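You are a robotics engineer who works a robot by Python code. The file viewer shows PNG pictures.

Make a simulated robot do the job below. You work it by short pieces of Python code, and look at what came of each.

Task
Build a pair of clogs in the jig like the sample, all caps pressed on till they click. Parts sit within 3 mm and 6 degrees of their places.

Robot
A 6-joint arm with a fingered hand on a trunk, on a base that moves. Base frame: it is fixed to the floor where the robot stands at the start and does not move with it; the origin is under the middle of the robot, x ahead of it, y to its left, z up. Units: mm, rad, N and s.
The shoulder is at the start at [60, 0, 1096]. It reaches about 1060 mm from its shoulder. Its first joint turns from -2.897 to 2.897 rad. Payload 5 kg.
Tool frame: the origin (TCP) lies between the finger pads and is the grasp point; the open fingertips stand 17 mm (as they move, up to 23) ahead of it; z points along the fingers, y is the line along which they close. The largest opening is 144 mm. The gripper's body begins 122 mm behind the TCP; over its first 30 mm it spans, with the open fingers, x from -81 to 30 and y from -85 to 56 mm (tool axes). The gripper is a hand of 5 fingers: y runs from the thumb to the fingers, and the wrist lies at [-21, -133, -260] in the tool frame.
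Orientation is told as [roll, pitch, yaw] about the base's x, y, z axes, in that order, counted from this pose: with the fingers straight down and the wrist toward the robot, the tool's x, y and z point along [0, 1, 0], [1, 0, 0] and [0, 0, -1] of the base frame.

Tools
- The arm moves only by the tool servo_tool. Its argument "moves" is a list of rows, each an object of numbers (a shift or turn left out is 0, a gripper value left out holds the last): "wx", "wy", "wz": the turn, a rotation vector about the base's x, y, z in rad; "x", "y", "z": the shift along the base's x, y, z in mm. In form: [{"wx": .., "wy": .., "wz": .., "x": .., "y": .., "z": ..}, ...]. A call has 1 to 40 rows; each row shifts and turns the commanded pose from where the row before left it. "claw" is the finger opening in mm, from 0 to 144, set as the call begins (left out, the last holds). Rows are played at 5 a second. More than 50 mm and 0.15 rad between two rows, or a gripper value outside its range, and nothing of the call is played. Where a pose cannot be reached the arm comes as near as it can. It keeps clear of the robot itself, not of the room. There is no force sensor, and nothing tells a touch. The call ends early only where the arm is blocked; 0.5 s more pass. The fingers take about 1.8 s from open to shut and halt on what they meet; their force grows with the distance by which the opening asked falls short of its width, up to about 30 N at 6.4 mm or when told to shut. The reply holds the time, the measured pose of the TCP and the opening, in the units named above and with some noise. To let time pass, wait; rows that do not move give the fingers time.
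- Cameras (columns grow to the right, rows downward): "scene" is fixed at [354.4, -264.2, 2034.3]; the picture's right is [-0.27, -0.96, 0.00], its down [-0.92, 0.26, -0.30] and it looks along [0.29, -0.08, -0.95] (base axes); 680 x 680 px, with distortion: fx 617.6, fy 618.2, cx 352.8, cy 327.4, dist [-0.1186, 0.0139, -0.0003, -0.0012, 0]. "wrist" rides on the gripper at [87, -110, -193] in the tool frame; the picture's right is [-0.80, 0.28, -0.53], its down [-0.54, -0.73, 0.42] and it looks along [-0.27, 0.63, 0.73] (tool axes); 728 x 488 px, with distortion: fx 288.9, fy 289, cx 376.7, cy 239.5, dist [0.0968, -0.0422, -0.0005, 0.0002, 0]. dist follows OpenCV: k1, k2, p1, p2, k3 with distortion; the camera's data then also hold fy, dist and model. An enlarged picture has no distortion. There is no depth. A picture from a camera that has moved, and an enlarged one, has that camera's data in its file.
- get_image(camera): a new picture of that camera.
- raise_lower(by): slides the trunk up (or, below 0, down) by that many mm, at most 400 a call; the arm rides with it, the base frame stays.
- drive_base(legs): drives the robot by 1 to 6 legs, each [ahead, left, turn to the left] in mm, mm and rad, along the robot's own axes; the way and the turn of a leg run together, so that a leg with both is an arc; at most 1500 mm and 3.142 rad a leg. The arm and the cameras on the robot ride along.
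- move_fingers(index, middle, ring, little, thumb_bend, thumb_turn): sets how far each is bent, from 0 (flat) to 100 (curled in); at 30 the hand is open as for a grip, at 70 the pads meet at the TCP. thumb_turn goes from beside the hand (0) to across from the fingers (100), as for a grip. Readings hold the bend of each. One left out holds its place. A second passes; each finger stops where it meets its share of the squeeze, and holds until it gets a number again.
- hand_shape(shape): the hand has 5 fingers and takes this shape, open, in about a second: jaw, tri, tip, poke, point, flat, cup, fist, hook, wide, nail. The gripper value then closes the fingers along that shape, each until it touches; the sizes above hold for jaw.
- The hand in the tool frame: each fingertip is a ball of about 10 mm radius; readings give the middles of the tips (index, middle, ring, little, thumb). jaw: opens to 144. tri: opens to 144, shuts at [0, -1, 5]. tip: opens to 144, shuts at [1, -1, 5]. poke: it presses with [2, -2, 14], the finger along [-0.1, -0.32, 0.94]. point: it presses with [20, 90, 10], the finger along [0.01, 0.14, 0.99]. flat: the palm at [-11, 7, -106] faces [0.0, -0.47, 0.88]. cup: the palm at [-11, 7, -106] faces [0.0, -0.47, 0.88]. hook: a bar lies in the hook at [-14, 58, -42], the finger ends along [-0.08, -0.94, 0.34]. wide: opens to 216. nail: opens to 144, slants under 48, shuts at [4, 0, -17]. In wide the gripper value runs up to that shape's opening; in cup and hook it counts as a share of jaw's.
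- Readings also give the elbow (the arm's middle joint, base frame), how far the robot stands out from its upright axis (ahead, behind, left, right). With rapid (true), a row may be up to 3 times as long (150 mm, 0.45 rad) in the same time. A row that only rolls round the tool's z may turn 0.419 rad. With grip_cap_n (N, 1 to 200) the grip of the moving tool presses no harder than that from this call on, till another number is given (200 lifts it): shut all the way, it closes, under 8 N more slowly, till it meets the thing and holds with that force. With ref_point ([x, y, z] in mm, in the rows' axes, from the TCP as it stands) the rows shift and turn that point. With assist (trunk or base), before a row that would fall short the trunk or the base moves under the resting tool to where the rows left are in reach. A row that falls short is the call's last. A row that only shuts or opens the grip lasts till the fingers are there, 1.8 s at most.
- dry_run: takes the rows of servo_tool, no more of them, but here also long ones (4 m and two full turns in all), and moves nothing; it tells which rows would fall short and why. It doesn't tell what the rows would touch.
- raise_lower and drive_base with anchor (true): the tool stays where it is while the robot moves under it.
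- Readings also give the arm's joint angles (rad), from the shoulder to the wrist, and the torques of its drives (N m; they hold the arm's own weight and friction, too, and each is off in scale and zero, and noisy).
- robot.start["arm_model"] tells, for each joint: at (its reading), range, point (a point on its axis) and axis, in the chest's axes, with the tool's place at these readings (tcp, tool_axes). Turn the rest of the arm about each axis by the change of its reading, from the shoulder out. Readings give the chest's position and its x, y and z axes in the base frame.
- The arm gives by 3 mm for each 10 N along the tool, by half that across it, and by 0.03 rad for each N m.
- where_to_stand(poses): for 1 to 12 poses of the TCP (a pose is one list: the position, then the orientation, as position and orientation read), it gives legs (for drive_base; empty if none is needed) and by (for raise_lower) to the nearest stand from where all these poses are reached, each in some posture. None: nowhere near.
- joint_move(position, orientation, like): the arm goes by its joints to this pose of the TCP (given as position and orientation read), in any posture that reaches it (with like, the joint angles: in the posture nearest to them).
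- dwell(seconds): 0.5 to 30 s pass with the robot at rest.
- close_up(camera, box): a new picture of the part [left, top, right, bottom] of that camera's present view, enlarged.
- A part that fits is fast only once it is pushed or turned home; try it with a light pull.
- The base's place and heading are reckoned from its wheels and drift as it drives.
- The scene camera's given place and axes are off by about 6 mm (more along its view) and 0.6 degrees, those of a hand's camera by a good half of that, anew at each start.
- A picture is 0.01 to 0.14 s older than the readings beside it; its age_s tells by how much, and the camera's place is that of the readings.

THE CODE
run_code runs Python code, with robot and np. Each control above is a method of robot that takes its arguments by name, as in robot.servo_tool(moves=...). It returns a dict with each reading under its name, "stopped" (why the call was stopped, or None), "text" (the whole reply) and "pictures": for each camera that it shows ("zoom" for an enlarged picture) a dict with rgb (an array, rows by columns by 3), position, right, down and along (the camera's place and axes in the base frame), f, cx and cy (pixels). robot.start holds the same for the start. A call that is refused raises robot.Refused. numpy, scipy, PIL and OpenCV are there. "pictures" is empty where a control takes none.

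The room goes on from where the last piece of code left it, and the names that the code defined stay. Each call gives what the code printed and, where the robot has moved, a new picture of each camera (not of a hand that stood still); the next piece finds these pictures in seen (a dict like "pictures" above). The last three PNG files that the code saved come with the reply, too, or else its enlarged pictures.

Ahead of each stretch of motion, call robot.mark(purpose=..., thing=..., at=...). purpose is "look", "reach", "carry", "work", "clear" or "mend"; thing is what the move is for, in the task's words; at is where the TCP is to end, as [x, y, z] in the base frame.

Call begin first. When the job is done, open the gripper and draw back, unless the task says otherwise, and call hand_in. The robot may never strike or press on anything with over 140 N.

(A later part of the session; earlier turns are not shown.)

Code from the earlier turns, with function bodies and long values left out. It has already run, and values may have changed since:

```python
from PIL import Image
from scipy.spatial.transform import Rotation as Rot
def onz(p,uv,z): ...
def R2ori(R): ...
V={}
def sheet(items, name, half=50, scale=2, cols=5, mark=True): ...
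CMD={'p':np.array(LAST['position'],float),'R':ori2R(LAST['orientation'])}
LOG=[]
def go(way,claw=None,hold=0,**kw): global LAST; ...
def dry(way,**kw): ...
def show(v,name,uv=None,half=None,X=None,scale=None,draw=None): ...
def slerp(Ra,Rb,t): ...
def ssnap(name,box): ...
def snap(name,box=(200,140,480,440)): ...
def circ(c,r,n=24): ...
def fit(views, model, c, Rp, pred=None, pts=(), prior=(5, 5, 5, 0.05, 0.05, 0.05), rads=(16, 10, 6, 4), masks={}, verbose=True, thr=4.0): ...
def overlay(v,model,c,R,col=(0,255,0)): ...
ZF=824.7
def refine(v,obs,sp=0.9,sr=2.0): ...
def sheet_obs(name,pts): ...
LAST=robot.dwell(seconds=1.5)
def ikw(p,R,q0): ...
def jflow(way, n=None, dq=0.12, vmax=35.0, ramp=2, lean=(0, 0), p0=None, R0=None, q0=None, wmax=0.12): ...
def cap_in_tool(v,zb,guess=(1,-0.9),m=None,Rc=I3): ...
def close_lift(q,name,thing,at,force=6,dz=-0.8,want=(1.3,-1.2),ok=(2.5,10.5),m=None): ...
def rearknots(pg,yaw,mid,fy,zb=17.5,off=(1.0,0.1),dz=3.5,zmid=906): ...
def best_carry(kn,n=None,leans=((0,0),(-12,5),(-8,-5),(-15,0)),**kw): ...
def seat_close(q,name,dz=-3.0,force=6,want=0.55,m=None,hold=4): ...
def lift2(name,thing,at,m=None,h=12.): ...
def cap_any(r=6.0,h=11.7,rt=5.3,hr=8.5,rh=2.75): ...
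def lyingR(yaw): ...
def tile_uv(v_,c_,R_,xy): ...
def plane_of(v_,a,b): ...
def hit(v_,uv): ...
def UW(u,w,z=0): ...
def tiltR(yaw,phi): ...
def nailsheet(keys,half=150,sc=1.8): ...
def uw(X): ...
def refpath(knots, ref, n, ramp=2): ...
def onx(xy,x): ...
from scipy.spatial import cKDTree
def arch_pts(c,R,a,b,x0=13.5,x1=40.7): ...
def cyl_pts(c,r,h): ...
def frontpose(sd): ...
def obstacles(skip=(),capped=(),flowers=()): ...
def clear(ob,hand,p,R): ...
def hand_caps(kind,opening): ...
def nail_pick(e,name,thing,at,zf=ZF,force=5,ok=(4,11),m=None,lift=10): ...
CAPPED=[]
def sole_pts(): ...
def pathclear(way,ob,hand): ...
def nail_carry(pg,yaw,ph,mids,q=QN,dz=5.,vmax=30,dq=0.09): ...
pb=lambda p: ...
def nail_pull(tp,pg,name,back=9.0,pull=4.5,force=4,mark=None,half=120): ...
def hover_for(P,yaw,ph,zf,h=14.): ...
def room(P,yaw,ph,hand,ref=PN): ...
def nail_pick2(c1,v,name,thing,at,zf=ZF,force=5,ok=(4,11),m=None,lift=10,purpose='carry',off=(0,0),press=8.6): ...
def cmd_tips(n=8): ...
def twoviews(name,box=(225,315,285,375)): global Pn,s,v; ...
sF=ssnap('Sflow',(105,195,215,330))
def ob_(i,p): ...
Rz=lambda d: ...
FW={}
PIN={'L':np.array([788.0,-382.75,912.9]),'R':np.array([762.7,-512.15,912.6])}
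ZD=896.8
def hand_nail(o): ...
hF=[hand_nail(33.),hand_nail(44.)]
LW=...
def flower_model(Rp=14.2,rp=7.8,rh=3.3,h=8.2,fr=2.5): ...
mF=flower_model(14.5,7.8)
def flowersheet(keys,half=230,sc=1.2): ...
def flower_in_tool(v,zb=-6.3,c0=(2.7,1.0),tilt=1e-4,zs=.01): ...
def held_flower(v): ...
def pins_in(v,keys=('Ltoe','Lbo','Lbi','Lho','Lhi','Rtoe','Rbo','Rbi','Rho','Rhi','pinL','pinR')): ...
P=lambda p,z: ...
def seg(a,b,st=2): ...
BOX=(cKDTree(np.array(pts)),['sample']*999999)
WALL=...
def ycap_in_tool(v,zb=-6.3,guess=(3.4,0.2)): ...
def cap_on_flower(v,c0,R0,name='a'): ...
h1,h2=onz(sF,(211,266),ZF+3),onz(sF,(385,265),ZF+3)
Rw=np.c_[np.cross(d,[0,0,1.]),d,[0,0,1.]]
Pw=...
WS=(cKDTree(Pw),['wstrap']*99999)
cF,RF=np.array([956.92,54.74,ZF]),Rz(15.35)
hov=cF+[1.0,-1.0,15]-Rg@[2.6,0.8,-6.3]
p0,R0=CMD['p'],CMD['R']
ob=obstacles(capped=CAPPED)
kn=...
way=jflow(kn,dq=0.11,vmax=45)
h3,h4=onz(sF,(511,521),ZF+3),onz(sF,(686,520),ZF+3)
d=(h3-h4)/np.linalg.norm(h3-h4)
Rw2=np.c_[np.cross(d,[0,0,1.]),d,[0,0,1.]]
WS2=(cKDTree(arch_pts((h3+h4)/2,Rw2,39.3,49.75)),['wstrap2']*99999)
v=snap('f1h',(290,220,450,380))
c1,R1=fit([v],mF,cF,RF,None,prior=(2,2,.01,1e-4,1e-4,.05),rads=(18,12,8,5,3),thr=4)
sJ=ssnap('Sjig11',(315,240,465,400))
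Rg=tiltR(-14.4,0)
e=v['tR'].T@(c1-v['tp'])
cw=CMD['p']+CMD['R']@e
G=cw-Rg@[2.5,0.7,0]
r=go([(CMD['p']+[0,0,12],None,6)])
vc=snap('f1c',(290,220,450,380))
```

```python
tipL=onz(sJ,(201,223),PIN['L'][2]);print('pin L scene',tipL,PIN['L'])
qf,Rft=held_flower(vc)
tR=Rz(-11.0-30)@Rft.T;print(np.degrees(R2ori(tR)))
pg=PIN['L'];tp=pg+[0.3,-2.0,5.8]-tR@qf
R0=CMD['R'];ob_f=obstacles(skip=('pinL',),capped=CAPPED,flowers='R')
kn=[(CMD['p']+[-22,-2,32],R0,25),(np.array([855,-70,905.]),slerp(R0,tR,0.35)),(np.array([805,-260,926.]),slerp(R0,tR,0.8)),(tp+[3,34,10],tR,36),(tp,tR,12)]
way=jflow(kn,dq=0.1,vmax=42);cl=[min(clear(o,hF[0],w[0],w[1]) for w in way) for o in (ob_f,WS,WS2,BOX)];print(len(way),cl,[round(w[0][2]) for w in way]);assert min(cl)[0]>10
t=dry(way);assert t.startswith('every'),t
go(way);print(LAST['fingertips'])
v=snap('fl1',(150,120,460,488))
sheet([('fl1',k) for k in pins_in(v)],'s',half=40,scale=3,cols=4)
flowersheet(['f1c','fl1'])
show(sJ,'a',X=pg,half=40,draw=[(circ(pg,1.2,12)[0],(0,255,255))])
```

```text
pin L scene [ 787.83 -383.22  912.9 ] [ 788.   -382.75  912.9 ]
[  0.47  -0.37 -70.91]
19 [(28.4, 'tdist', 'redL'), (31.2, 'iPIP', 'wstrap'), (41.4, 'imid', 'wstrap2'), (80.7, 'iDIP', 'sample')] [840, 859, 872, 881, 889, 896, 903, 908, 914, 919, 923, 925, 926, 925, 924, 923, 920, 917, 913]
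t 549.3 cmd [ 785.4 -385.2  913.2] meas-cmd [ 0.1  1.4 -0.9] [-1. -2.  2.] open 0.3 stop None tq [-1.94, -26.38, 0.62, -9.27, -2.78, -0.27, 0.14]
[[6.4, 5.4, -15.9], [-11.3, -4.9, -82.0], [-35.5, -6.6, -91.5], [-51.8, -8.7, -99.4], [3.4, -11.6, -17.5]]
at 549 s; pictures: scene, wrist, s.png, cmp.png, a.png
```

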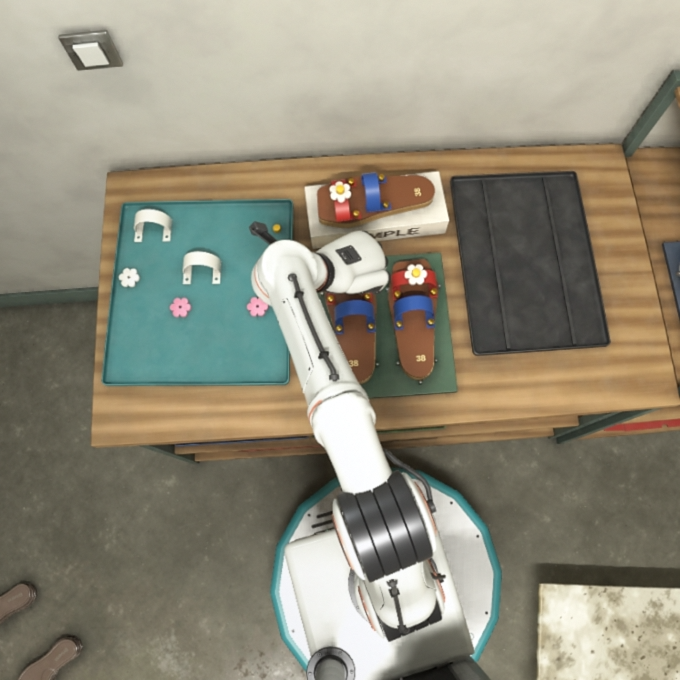

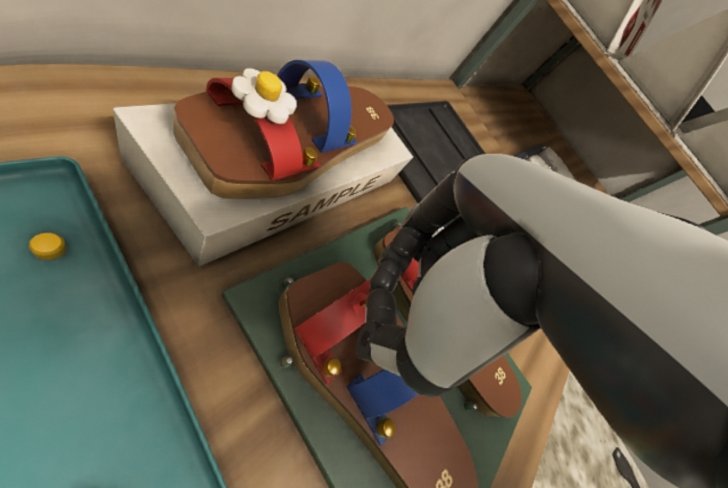

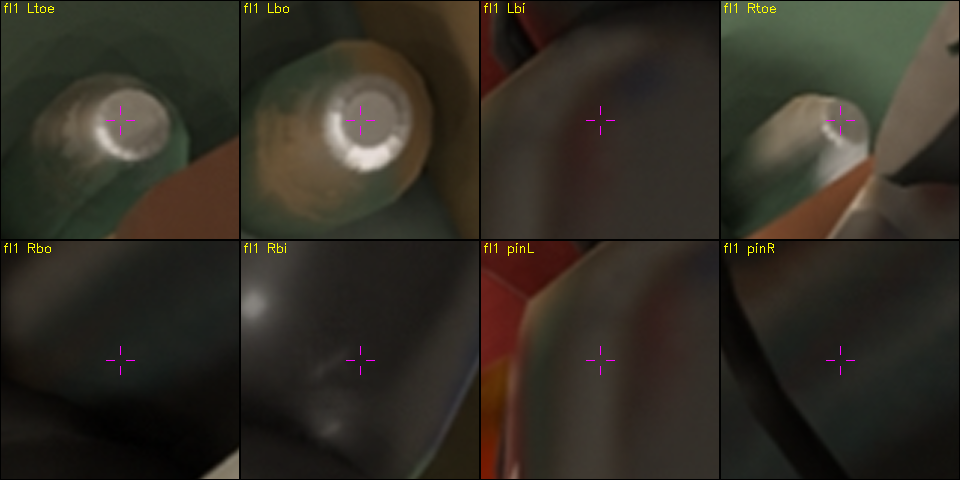

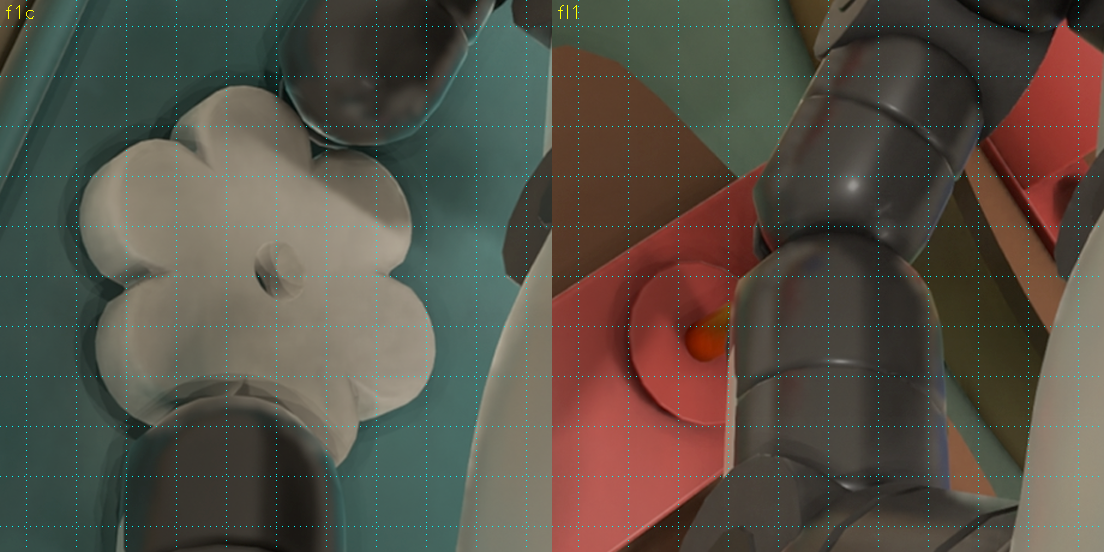

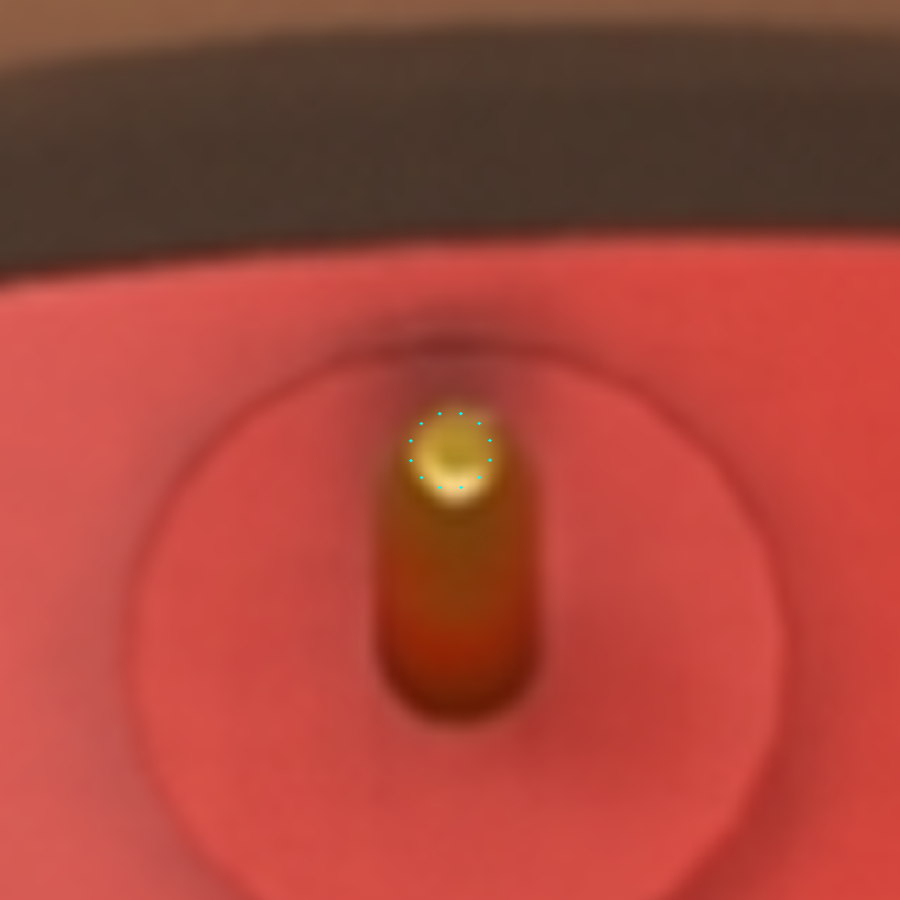

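```python
refine(v,sheet_obs('s',[(135,121),(373,116),(849,120)]))
sF2=ssnap('Sflow2',(105,195,215,330))
X0=onz(sF2,(155,504),ZF+8);print(X0)
best=None
for y0 in range(0,60,10):
    c,R=fit([sF2],mF,np.r_[X0[:2],ZF],Rz(y0),None,prior=(3,3,.01,1e-4,1e-4,.15),rads=(18,14,10,6,4),thr=4)
Image.fromarray(sF2['rgb']).save('b.png')
for L in LOG[-5:]: print(L[0],L[1].round(1),L[5])
```

```text
view fl1 true-cmd [-0.29  2.2  -0.78] res 0.5
[944.4   57.89 832.7 ]
fit [944.02  58.1  824.7 ] rpy [ 0.   -0.   12.13] n [111] inl 0.87 sd [0.07 0.08 0.01] [0.01 0.01 0.39]
fit [944.02  58.1  824.7 ] rpy [ 0.   -0.   12.17] n [111] inl 0.86 sd [0.07 0.08 0.01] [0.01 0.01 0.39]
fit [944.02  58.1  824.7 ] rpy [ 0.   -0.   12.21] n [111] inl 0.86 sd [0.07 0.08 0.01] [0.01 0.01 0.39]
fit [944.02  58.1  824.7 ] rpy [ 0.   -0.   12.24] n [111] inl 0.85 sd [0.07 0.08 0.01] [0.01 0.01 0.39]
fit [943.92  58.06 824.7 ] rpy [ 0.    0.   36.01] n [61] inl 0.62 sd [0.12 0.11 0.01] [0.01 0.01 1.21]
fit [944.02  58.1  824.7 ] rpy [-0.   -0.   72.09] n [111] inl 0.86 sd [0.07 0.08 0.01] [0.01 0.01 0.4 ]
540.1 [956.5  51.4 833.4] [-0.548, 0.929, 0.0, 0.911, -0.867, 1.059, 0.801]
542.0 [957.6  50.3 817.3] [-0.546, 0.941, 0.0, 0.929, -0.867, 1.023, 0.822]
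543.6 [957.6  50.3 817.3] [-0.546, 0.941, 0.0, 0.929, -0.869, 1.021, 0.824]
544.4 [957.6  50.3 829.3] [-0.546, 0.932, 0.0, 0.916, -0.862, 1.045, 0.799]
549.3 [ 785.4 -385.2  913.2] [-0.089, 0.237, 0.0, 1.799, -1.084, 1.241, 1.354]
at 549 s; pictures: b.png
```

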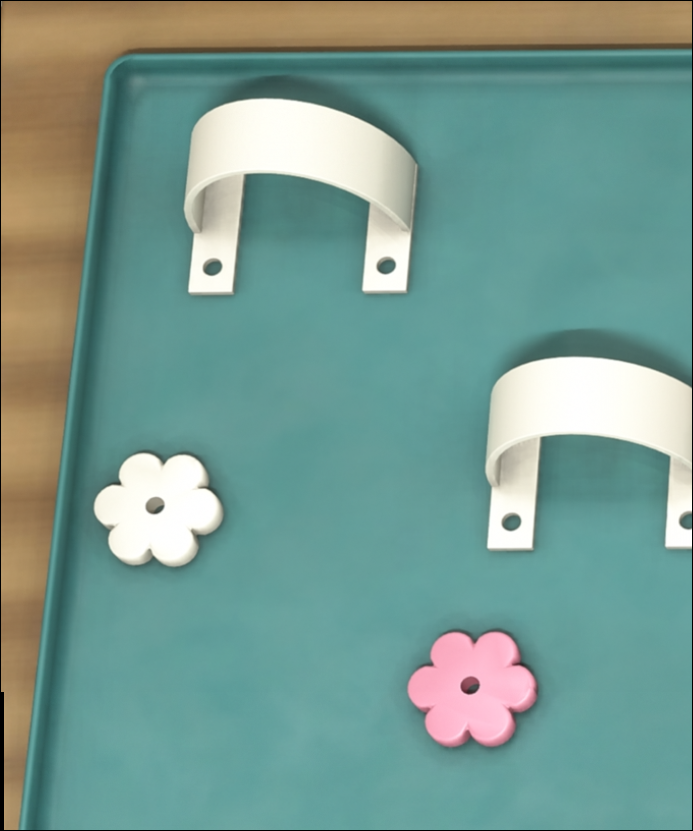

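```python
cF,RF=np.array([944.02,58.1,ZF]),Rz(12.2)
Rg=tiltR(-17.8,0);hov=cF+[1.5,-1.2,15]-Rg@[2.6,0.8,-6.3]
p0,R0=CMD['p'],CMD['R'];ob=obstacles(capped=CAPPED,flowers='R')
kn=[(p0+[2,26,10],R0,20),(np.array([803,-260,924.]),slerp(R0,Rg,0.2)),(np.array([845,-80,900.]),slerp(R0,Rg,0.65)),(hov+[-40,-12,26],slerp(R0,Rg,0.96)),(hov+[-5,-1,9],Rg,24),(hov,Rg,10)]
way=jflow(kn,dq=0.11,vmax=45);cl=[min(clear(o,hF[1],w[0],w[1]) for w in way) for o in (ob,WS,WS2,BOX,LW)];print(len(way),cl);assert min(cl)[0]>8
t=dry(way);assert t.startswith('every'),t
robot.mark(purpose='mend',thing='white flower that slipped into the tray',at=list(map(float,hov-[0,0,13.5])))
go(way,claw=46);print(LAST['fingertips'])
v=snap('f1i',(290,220,450,380))
c1,R1=fit([v],mF,cF,RF,None,prior=(2,2,.01,1e-4,1e-4,.05),rads=(18,12,8,5,3),thr=4);print(v['tR'].T@(c1-v['tp']))
a=show(V['f1h'],None,X=np.array([958.06,55.48,ZF+5]),half=170,scale=1.75);b=show(v,None,X=c1+[0,0,5],half=170,scale=1.75)
Image.fromarray(np.clip((np.hstack([a,b]).astype(float)-40)*2.0,0,255).astype(np.uint8)).save('a.png')
```

```text
17 [(22.3, 'idist', 'pinL'), (31.0, 'iPIP', 'wstrap'), (35.5, 'imid', 'wstrap2'), (78.5, 'iDIP', 'sample'), (36.1, 'tIP', 'leftwall')]
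t 553.5 cmd [944.   54.7 833.4] meas-cmd [ 0.1  1.9 -0.3] [-1.  0.  3.] open 44.1 stop None tq [-1.77, -42.77, 0.52, -10.21, -2.25, -0.92, 0.15]
[[2.3, 33.7, -16.2], [-11.6, -5.5, -66.9], [-36.0, -10.3, -77.6], [-51.5, -12.2, -88.9], [1.4, -34.4, -18.6]]
fit [945.4   57.17 824.7 ] rpy [-0.   -0.   12.64] n [97] inl 0.68 sd [0.06 0.07 0.01] [0.01 0.01 0.38]
[0.96 0.9  8.32]
at 554 s; pictures: scene, wrist, a.png
```

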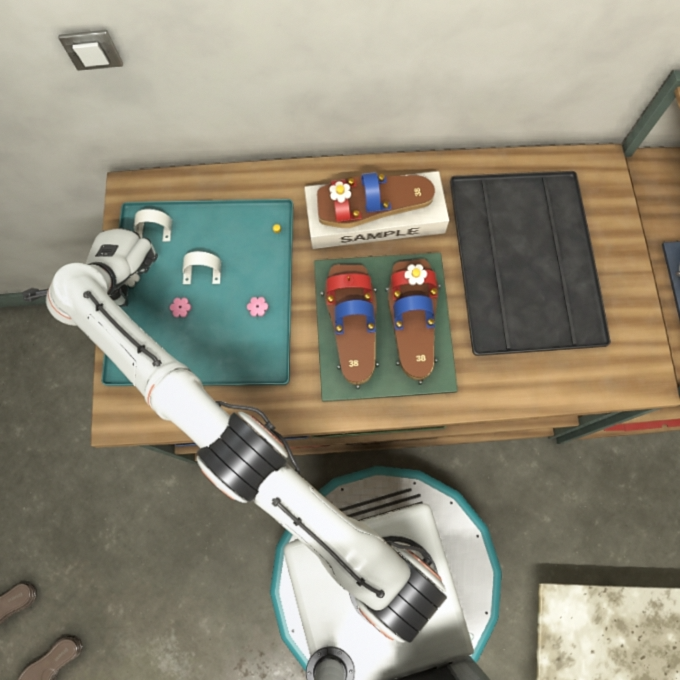

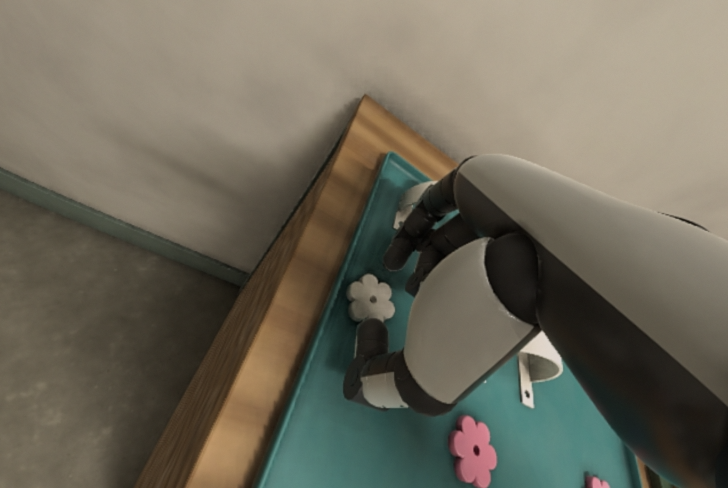

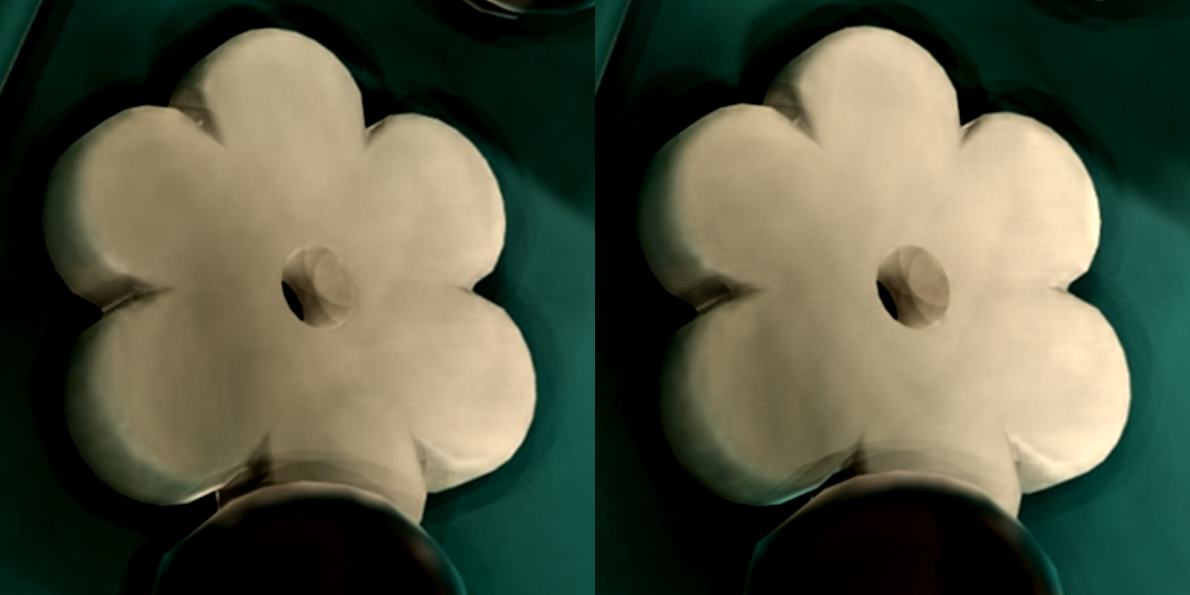

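```python
qf1,Rft1=held_flower(V['f2d'])
Rg=Rz(12.5)@Rft1.T;print(qf1,np.degrees(R2ori(Rg)))
e=v['tR'].T@(c1-v['tp']);cw=CMD['p']+CMD['R']@e;cw[2]=ZF+0.5;G=cw-Rg@qf1;print(G)
print([clear(o,hF[1],G,Rg) for o in (WS,LW)])
w1=[(G+[0,0,8],Rg,5),(G+[0,0,3],None,3),(G,None,1.5)];t=dry(w1);assert t.startswith('every'),t
r=go(w1)
r=go([],claw=0,grip_cap_n=5,hold=5);print(r['fingertips'][0],r['fingertips'][4]);assert 30<r['opening']<41
vb=snap('f1j',(290,220,450,380))
robot.mark(purpose='carry',thing='white flower for the left clog',at=list(map(float,np.r_[PIN['L'][:2],ZD-4.7])))
r=go([(CMD['p']+[0,0,8],None,4)],grip_cap_n=8,hold=1);print(r['fingertips'][0],r['fingertips'][4])
vc=snap('f1k',(290,220,450,380));flowersheet(['f1j','f1k','f2d','f1c'])
for k in ('f1j','f1k','f2d'):
    b=flower_in_tool(V[k],tilt=.1,zs=3);print(k,b[0].round(2),b[1].round(1))
```

```text
[ 2.48  0.95 -4.74] [  0.54   4.53 -16.64]
[943.15  53.35 820.53]
[(19.8, 'imid', 'wstrap'), (35.8, 'tIP', 'leftwall')]
t 555.0 cmd [943.1  53.4 820.5] meas-cmd [0.1 0.9 0.6] [-4. -1.  3.] open 44.2 stop None tq [-0.77, -41.76, -0.34, -10.36, -1.85, -0.94, 0.07]
t 556.7 cmd [943.1  53.4 820.5] meas-cmd [-0.4  1.   0.2] [-3.  1.  3.] open 35.3 stop None tq [-1.5, -41.01, 0.33, -10.65, -1.96, -0.89, 0.04]
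[3.3, 27.2, -15.7] [2.9, -29.0, -18.6]
t 557.8 cmd [943.1  53.4 828.5] meas-cmd [-0.1  0.7  1. ] [-4. -1.  3.] open 33.7 stop None tq [-2.6, -43.22, -0.31, -11.05, -1.92, -0.83, 0.06]
[2.8, 25.9, -16.0] [3.1, -29.1, -17.0]
f1j [ 3.32  1.34 -4.62] [ 6.9  1.2 -2.4]
f1k [ 3.69  0.54 -3.  ] [-2.1 -0.9 -0.5]
f2d [ 2.48  0.95 -4.74] [-4.1 -3.9 -0.8]
at 558 s; pictures: scene, wrist, cmp.png
```

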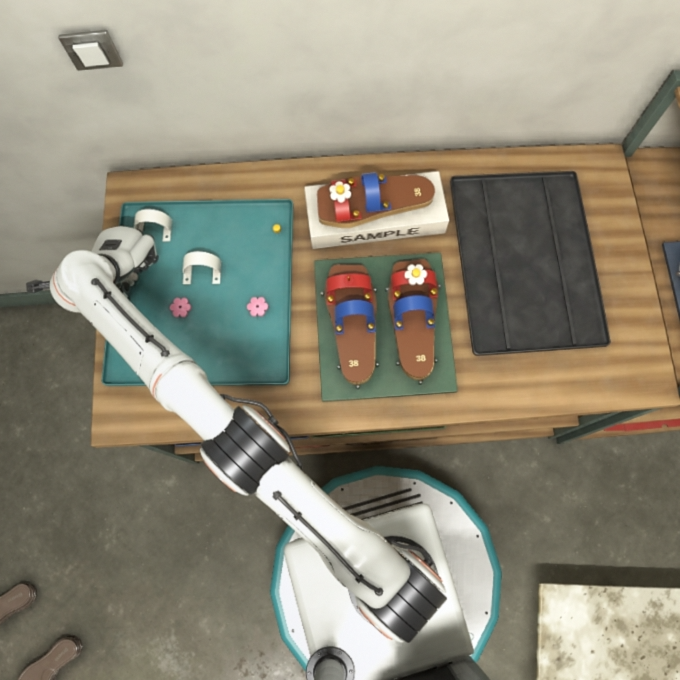

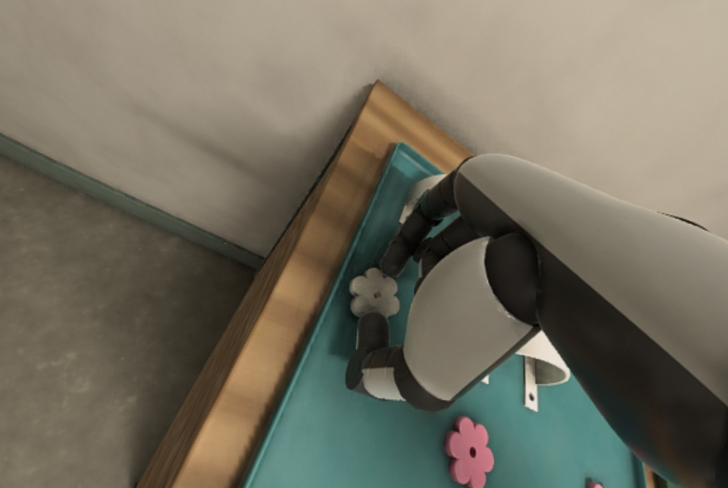

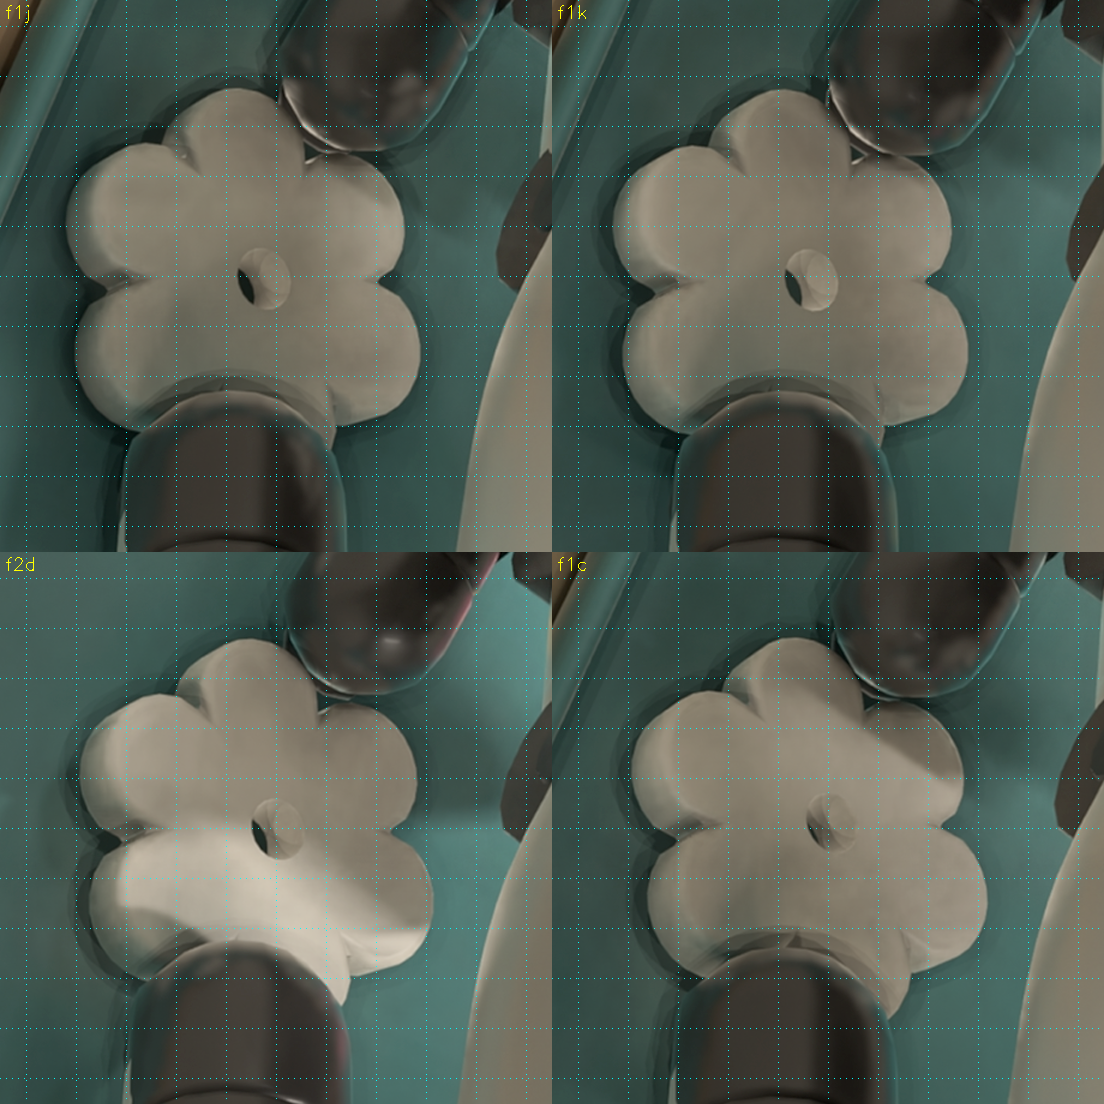

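```python
import inspect
print(CMD['p'], np.degrees(R2ori(CMD['R'])))
print({k:LAST[k] for k in LAST if k not in ('pictures','text')})
v=snap('f1l',(200,140,480,440))
flowersheet(['f1j','f1k','f1l'])
for k in ['f1k','f1l']:
    print(k, flower_in_tool(V[k],zb=-3,tilt=.1,zs=3)[:2])
print([k for k in V if k.startswith('f')])
```

```text
[943.15  53.35 828.53] [  0.54   4.53 -16.64]
{'stopped': None, 'time_s': 557.8, 'position': [943.0, 54.1, 829.5], 'orientation': [0.006, 0.077, -0.288], 'opening': 33.7, 'shape': 'nail', 'bend': [71.0, 100.0, 100.0, 100.0, 48.0, 100.0], 'fingertips': [[2.8, 25.9, -16.0], [-12.6, -3.1, -83.1], [-36.4, -6.0, -93.2], [-52.8, -7.0, -100.6], [3.1, -29.1, -17.0]], 'joint angles': [-0.543, 0.953, 0.0, 0.859, -0.81, 1.15, 0.735], 'joint torques': [-2.6, -43.22, -0.31, -11.05, -1.92, -0.83, 0.06], 'elbow': [476.4, -151.1, 1160.7], "joints allow a turn about the tool's z of": [0.349, -1.571], 'trunk travel left (down, up)': [-396.0, 194.0], 'robot x, y, heading': [151.7, -312.0, 0.005], 'stands out': [880.0, 319.0, 496.0, 319.0], 'chest position': [154.1, -311.8, 988.9], 'chest axes': [[1.0, 0.0068, -0.0016], [-0.0068, 1.0, -0.0015], [0.0016, 0.0016, 1.0]]}
f1k (array([ 3.59,  0.6 , -2.87]), array([-2.3 , -0.54, -0.33]))
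f1l (array([ 3.65,  0.54, -2.97]), array([-2.32, -0.67, -0.3 ]))
['f1', 'f2', 'f3', 'f4', 'f5', 'fl1', 'fl2', 'fall1', 'fl3', 'fl4', 'fl5', 'fl6', 'f2h', 'f2a', 'f2b', 'f2c', 'f2d', 'fr1', 'fr2', 'fr3', 'f1h', 'f1b', 'f1c', 'f1i', 'f1j', 'f1k', 'f1l']
at 558 s; pictures: cmp.png
```

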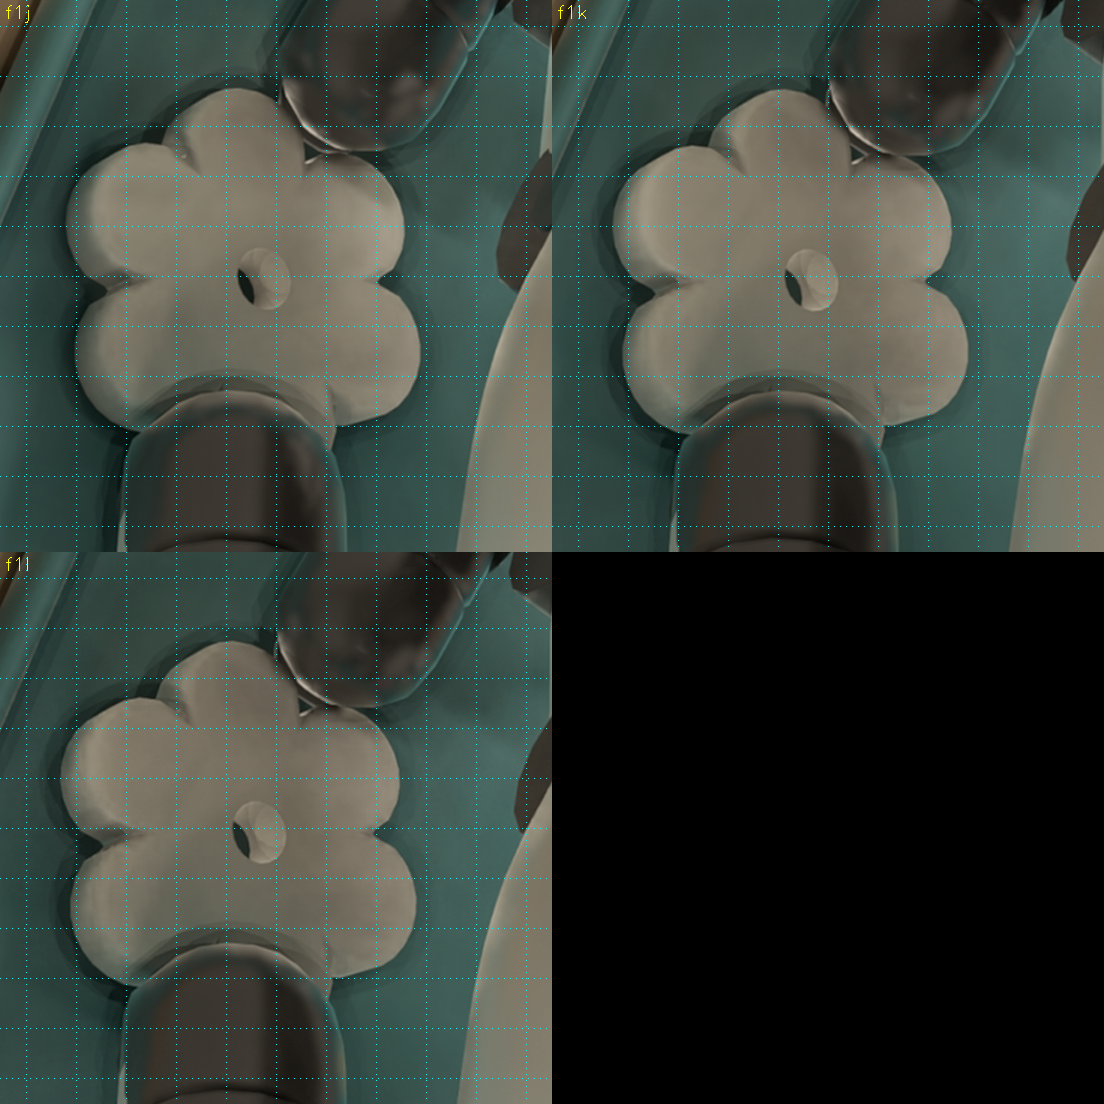

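```python
qf,Rft=held_flower(V['f1l'])
print(qf, np.degrees(Rot.from_matrix(V['f1l']['tR']@Rft).as_euler('xyz')))
pg=np.array(PIN['L'],float)
tR=Rz(-11-30)@Rft.T
print('tool',np.degrees(R2ori(tR)))
tp=pg+[0.3,-2.0,5.8]-tR@qf
print(tp)
R0=CMD['R'].copy()
kn=[(CMD['p']+[-18,-2,30],R0,14),([855,-70,905],slerp(R0,tR,.35),36),([805,-260,926],slerp(R0,tR,.8),42),(tp+[3,34,10],tR,36),(tp,tR,12)]
way=jflow(kn,dq=0.1,vmax=42,ramp=3)
print(len(way))
ob=obstacles(skip=('pinL',),capped=CAPPED,flowers='R')
for nm,o in (('jig',ob),('WS',WS),('WS2',WS2),('BOX',BOX),('WALL',WALL)):
    print(nm,min(clear(o,hF[0],w[0],w[1]) for w in way))
print([ (w[0].round(0)).tolist() for w in way])
print(dry(way))
```

```text
[ 2.92  1.8  -2.17] [ 3.81  0.53 12.21]
tool [ -2.71   2.11 -69.91]
[ 784.83 -384.03  916.73]
21
jig (31.4, 'idist', 'redL')
WS (28.8, 'iPIP', 'wstrap')
WS2 (36.6, 'iDIP', 'wstrap2')
BOX (78.7, 'iPIP', 'sample')
WALL (98.9, 'idist', 'wall')
[[942.0, 53.0, 833.0], [938.0, 53.0, 841.0], [930.0, 52.0, 853.0], [920.0, 48.0, 864.0], [906.0, 32.0, 875.0], [893.0, 9.0, 884.0], [879.0, -16.0, 892.0], [866.0, -44.0, 899.0], [854.0, -73.0, 906.0], [843.0, -106.0, 911.0], [832.0, -142.0, 916.0], [823.0, -179.0, 921.0], [814.0, -217.0, 924.0], [806.0, -254.0, 926.0], [799.0, -289.0, 926.0], [792.0, -324.0, 927.0], [788.0, -350.0, 927.0], [787.0, -363.0, 926.0], [786.0, -375.0, 923.0], [785.0, -382.0, 920.0], [785.0, -384.0, 917.0]]
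every row is in reach
fingertips at the last pose, as now bent (base frame): [[797.0, -407.0, 931.0], [776.0, -386.0, 999.0], [753.0, -392.0, 1011.0], [737.0, -397.0, 1018.0], [778.0, -355.0, 934.0]]
at 558 s; pictures: scene, wrist
```

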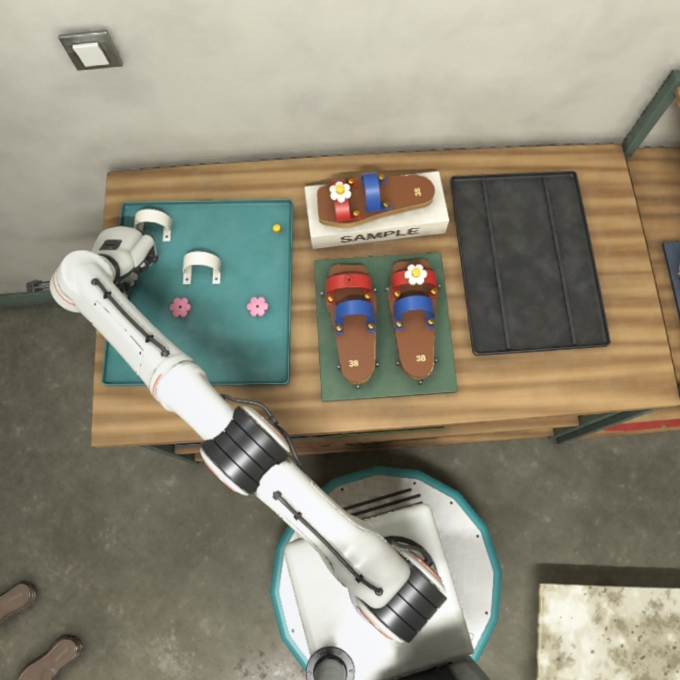

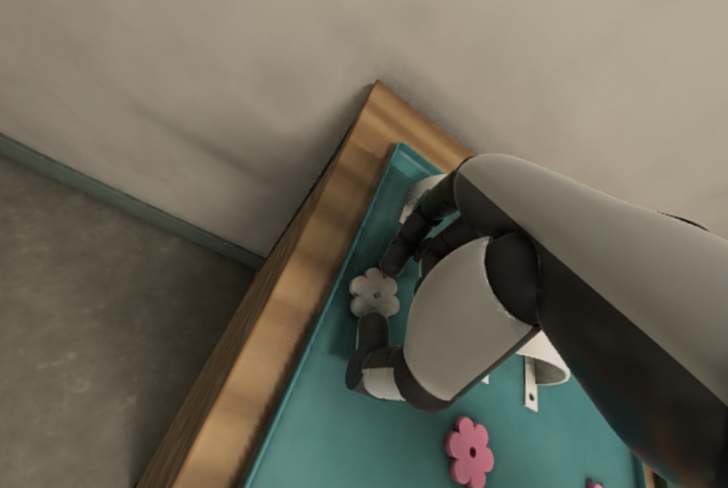

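```python
v=V['f1l']
qf=np.array([3.65,0.55,-3.0]); Rft=v['tR'].T@Rz(np.degrees(R2ori(v['tR'])[2])+30-0.3)
tR=Rz(-11-30)@Rft.T
print('tool',np.degrees(R2ori(tR)))
tp=pg+[0.3,-2.0,5.8]-tR@qf
kn=[(CMD['p']+[-18,-2,30],R0,14),([855,-70,905],slerp(R0,tR,.35),36),([805,-260,926],slerp(R0,tR,.8),42),(tp+[3,34,10],tR,36),(tp,tR,12)]
way1=[(CMD['p']+d,R0,1e3) for d in ([-1.5,0,4],[-5,-0.5,12],[-11,-1,21],[-16,-2,27])]
assert dry(way1).startswith('every')
robot.mark(purpose='carry',thing='white flower for the left clog',at=[float(x) for x in tp])
go(way1)
v=snap('f1m',(200,140,480,440))
flowersheet(['f1l','f1m'])
print(flower_in_tool(v,zb=-3,tilt=.1,zs=3)[:2])
```

```text
tool [  0.38   4.41 -70.7 ]
t 559.1 cmd [927.1  51.4 855.5] meas-cmd [-1.8  0.4 -0.6] [-4. -1.  3.] open 33.7 stop None tq [-0.82, -42.09, -0.22, -10.36, -1.89, -1.06, 0.09]
(array([ 3.58,  0.65, -2.75]), array([-2.39, -0.67, -0.39]))
at 559 s; pictures: scene, wrist, cmp.png
```

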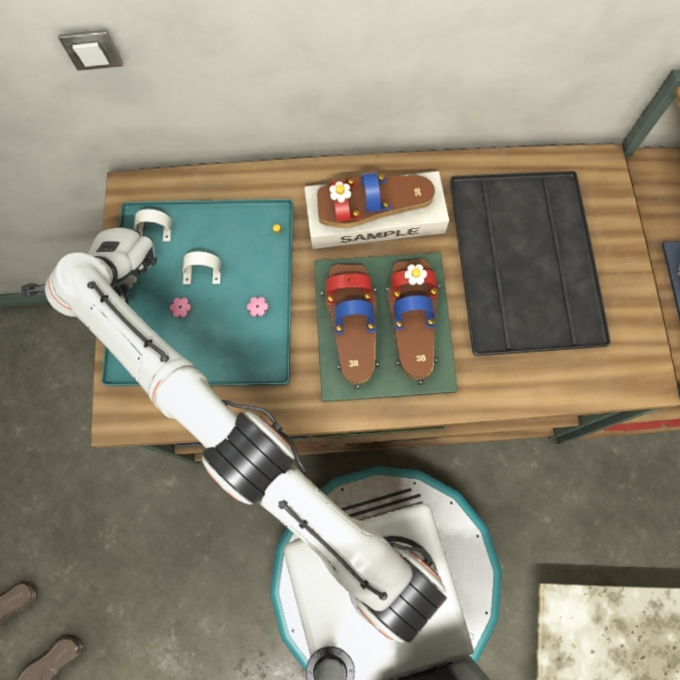

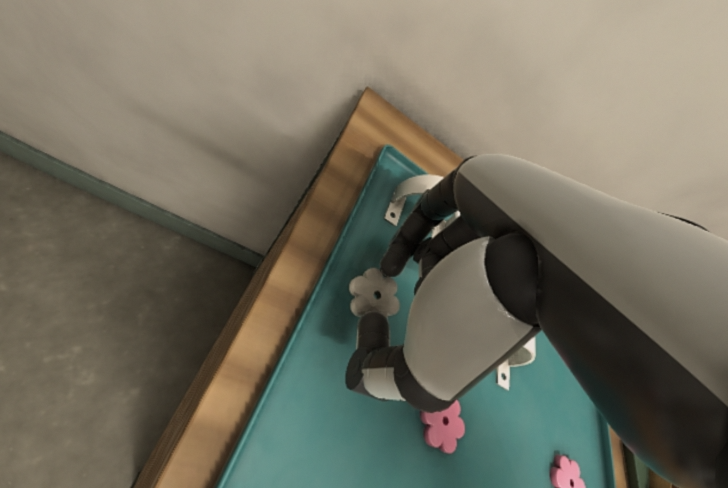

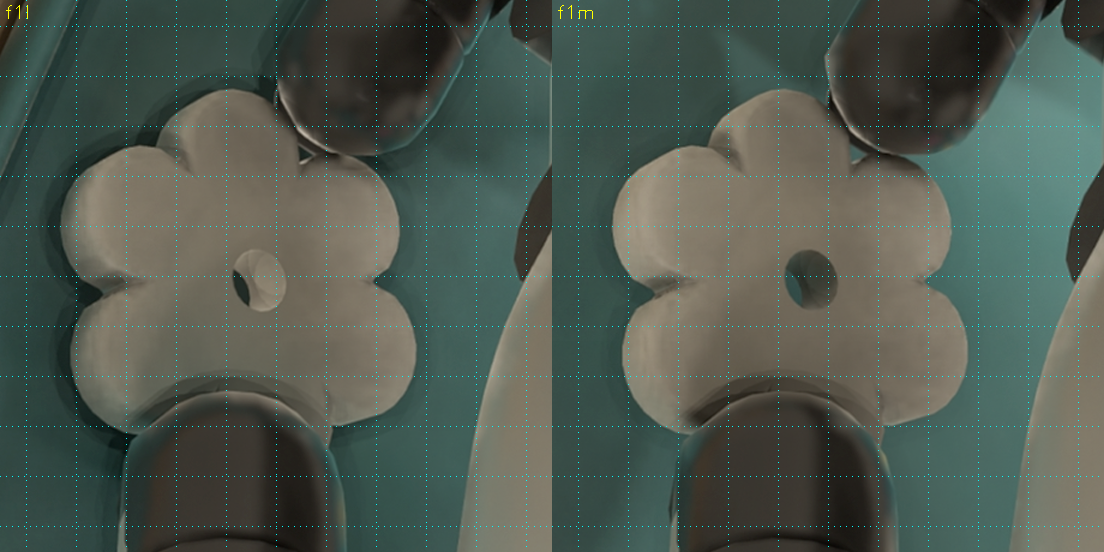

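```python
kn=[([855,-70,905],slerp(R0,tR,.35),32),([805,-260,926],slerp(R0,tR,.8),40),(tp+[3,34,10],tR,36),(tp,tR,12)]
way=jflow(kn,dq=0.1,vmax=40,ramp=3)
print(len(way),[ (w[0].round(0)).tolist() for w in way])
for nm,o in (('jig',ob),('WS',WS),('WS2',WS2),('BOX',BOX),('WALL',WALL)):
    print(nm,min(clear(o,hF[0],w[0],w[1]) for w in way))
# flower vs white straps
for nm,o in (('WS',WS),('WS2',WS2)):
    print(nm,min(o[0].query(w[0]+w[1]@qf)[0] for w in way)-23)
assert dry(way).startswith('every')
go(way)
v=snap('fl7',(150,120,460,488))
sheet([('fl7',n) for n in ('Ltoe','Lbo','Rtoe')],'s1',half=60,scale=3,cols=3)
flowersheet(['f1m','fl7'])
```

```text
19 [[923.0, 46.0, 859.0], [914.0, 36.0, 865.0], [901.0, 18.0, 875.0], [888.0, -3.0, 885.0], [875.0, -26.0, 893.0], [863.0, -51.0, 901.0], [852.0, -79.0, 907.0], [841.0, -112.0, 912.0], [831.0, -147.0, 917.0], [822.0, -183.0, 922.0], [814.0, -220.0, 925.0], [806.0, -256.0, 926.0], [799.0, -290.0, 926.0], [792.0, -325.0, 926.0], [788.0, -351.0, 926.0], [786.0, -364.0, 925.0], [785.0, -376.0, 922.0], [785.0, -384.0, 919.0], [785.0, -385.0, 916.0]]
jig (30.0, 'idist', 'redL')
WS (51.6, 'iPIP', 'wstrap')
WS2 (35.9, 'iDIP', 'wstrap2')
BOX (78.4, 'iPIP', 'sample')
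WALL (98.6, 'idist', 'wall')
WS 83.95225024059252
WS2 43.664705877036
t 563.6 cmd [ 784.6 -385.2  915.7] meas-cmd [-0.3 -0.2 -0.7] [-1. -1.  2.] open 32.7 stop None tq [-1.64, -26.63, 0.3, -9.29, -2.56, -0.36, 0.13]
at 564 s; pictures: scene, wrist, s1.png, cmp.png
```

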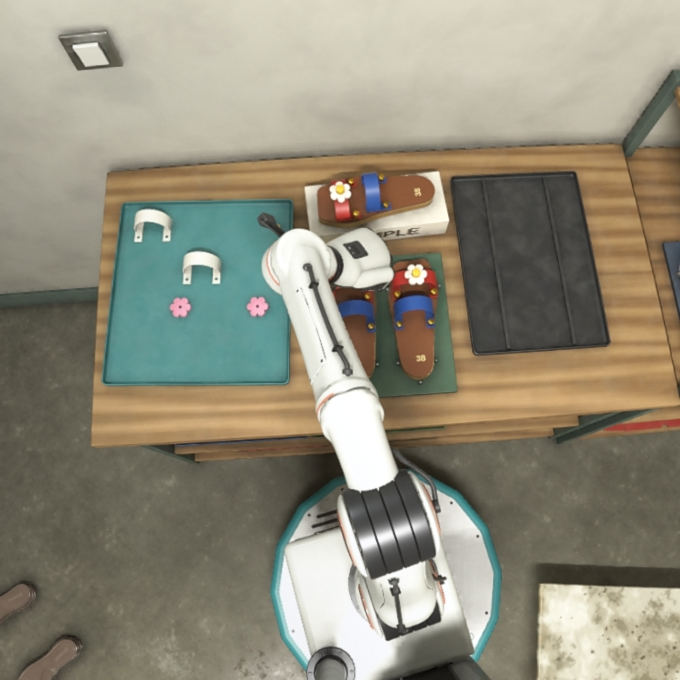

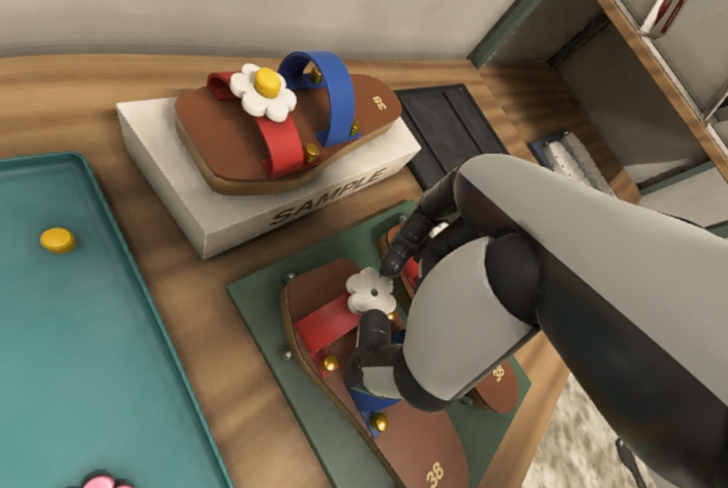

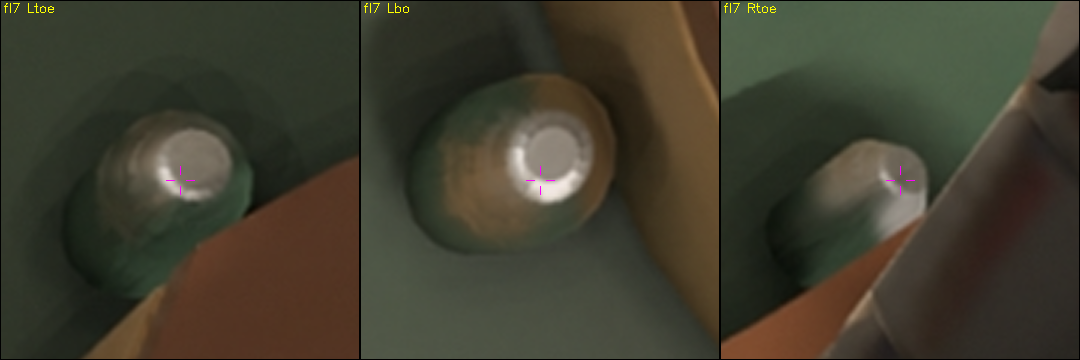

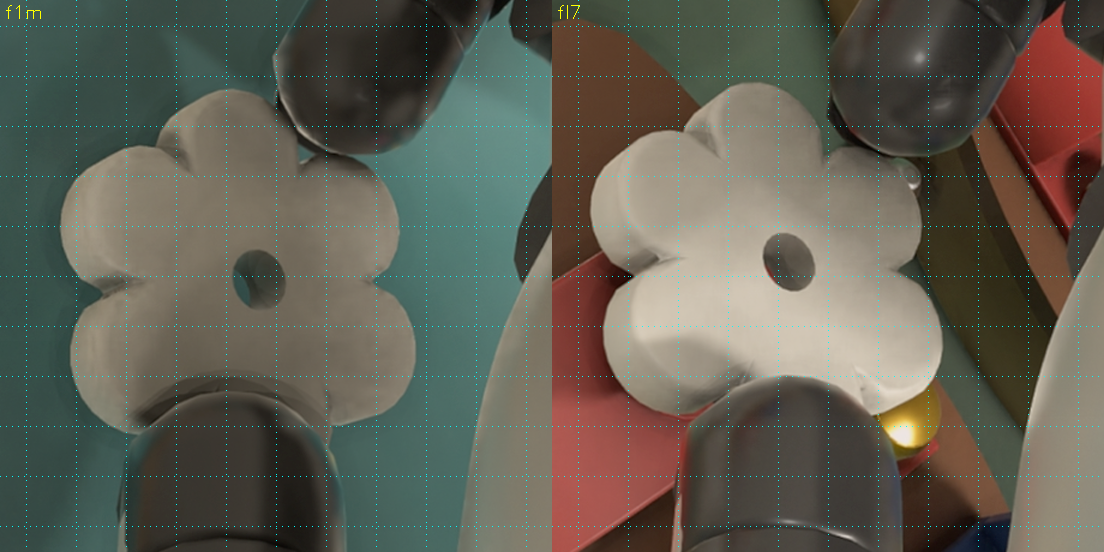

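```python
v=V['fl7']
refine(v,sheet_obs('s1',[(197,160),(551,152)]))
res=[]
for zb in (-3,0,2):
  for c0 in ((3.6,0.6),(5,2)):
    q_,eul,c,R=flower_in_tool(v,zb=zb,c0=c0,tilt=.4,zs=5)
    print(zb,c0,q_.round(2),eul.round(1),(c-pg).round(2),np.degrees(Rot.from_matrix(R).as_euler('xyz')).round(1))
show(v,'a',X=c+[0,0,4],half=200,draw=[overlay(v,mF,c,R,(255,0,255))])
```

```text
view fl7 true-cmd [-0.22  1.46 -0.17] res 0.9
-3 (3.6, 0.6) [ 6.09  1.13 -1.04] [ 1.   5.2 -1.8] [ 2.54 -0.11  3.63] [  1.    5.2 -42.2]
-3 (5, 2) [ 6.06  1.17 -0.98] [ 0.9  5.2 -1.8] [ 2.52 -0.16  3.57] [  0.9   5.2 -42.2]
0 (3.6, 0.6) [ 6.04  1.19 -0.94] [ 0.9  5.2 -1.8] [ 2.51 -0.18  3.54] [  0.9   5.2 -42.2]
0 (5, 2) [ 6.03  1.22 -0.9 ] [ 0.9  5.1 -1.8] [ 2.51 -0.21  3.49] [  0.9   5.1 -42.2]
2 (3.6, 0.6) [ 6.02  1.22 -0.89] [ 0.9  5.2 -1.8] [ 2.5  -0.21  3.48] [  0.9   5.2 -42.2]
2 (5, 2) [ 6.    1.26 -0.85] [ 0.9  5.1 -1.8] [ 2.49 -0.25  3.44] [  0.9   5.1 -42.2]
at 564 s; pictures: a.png
```

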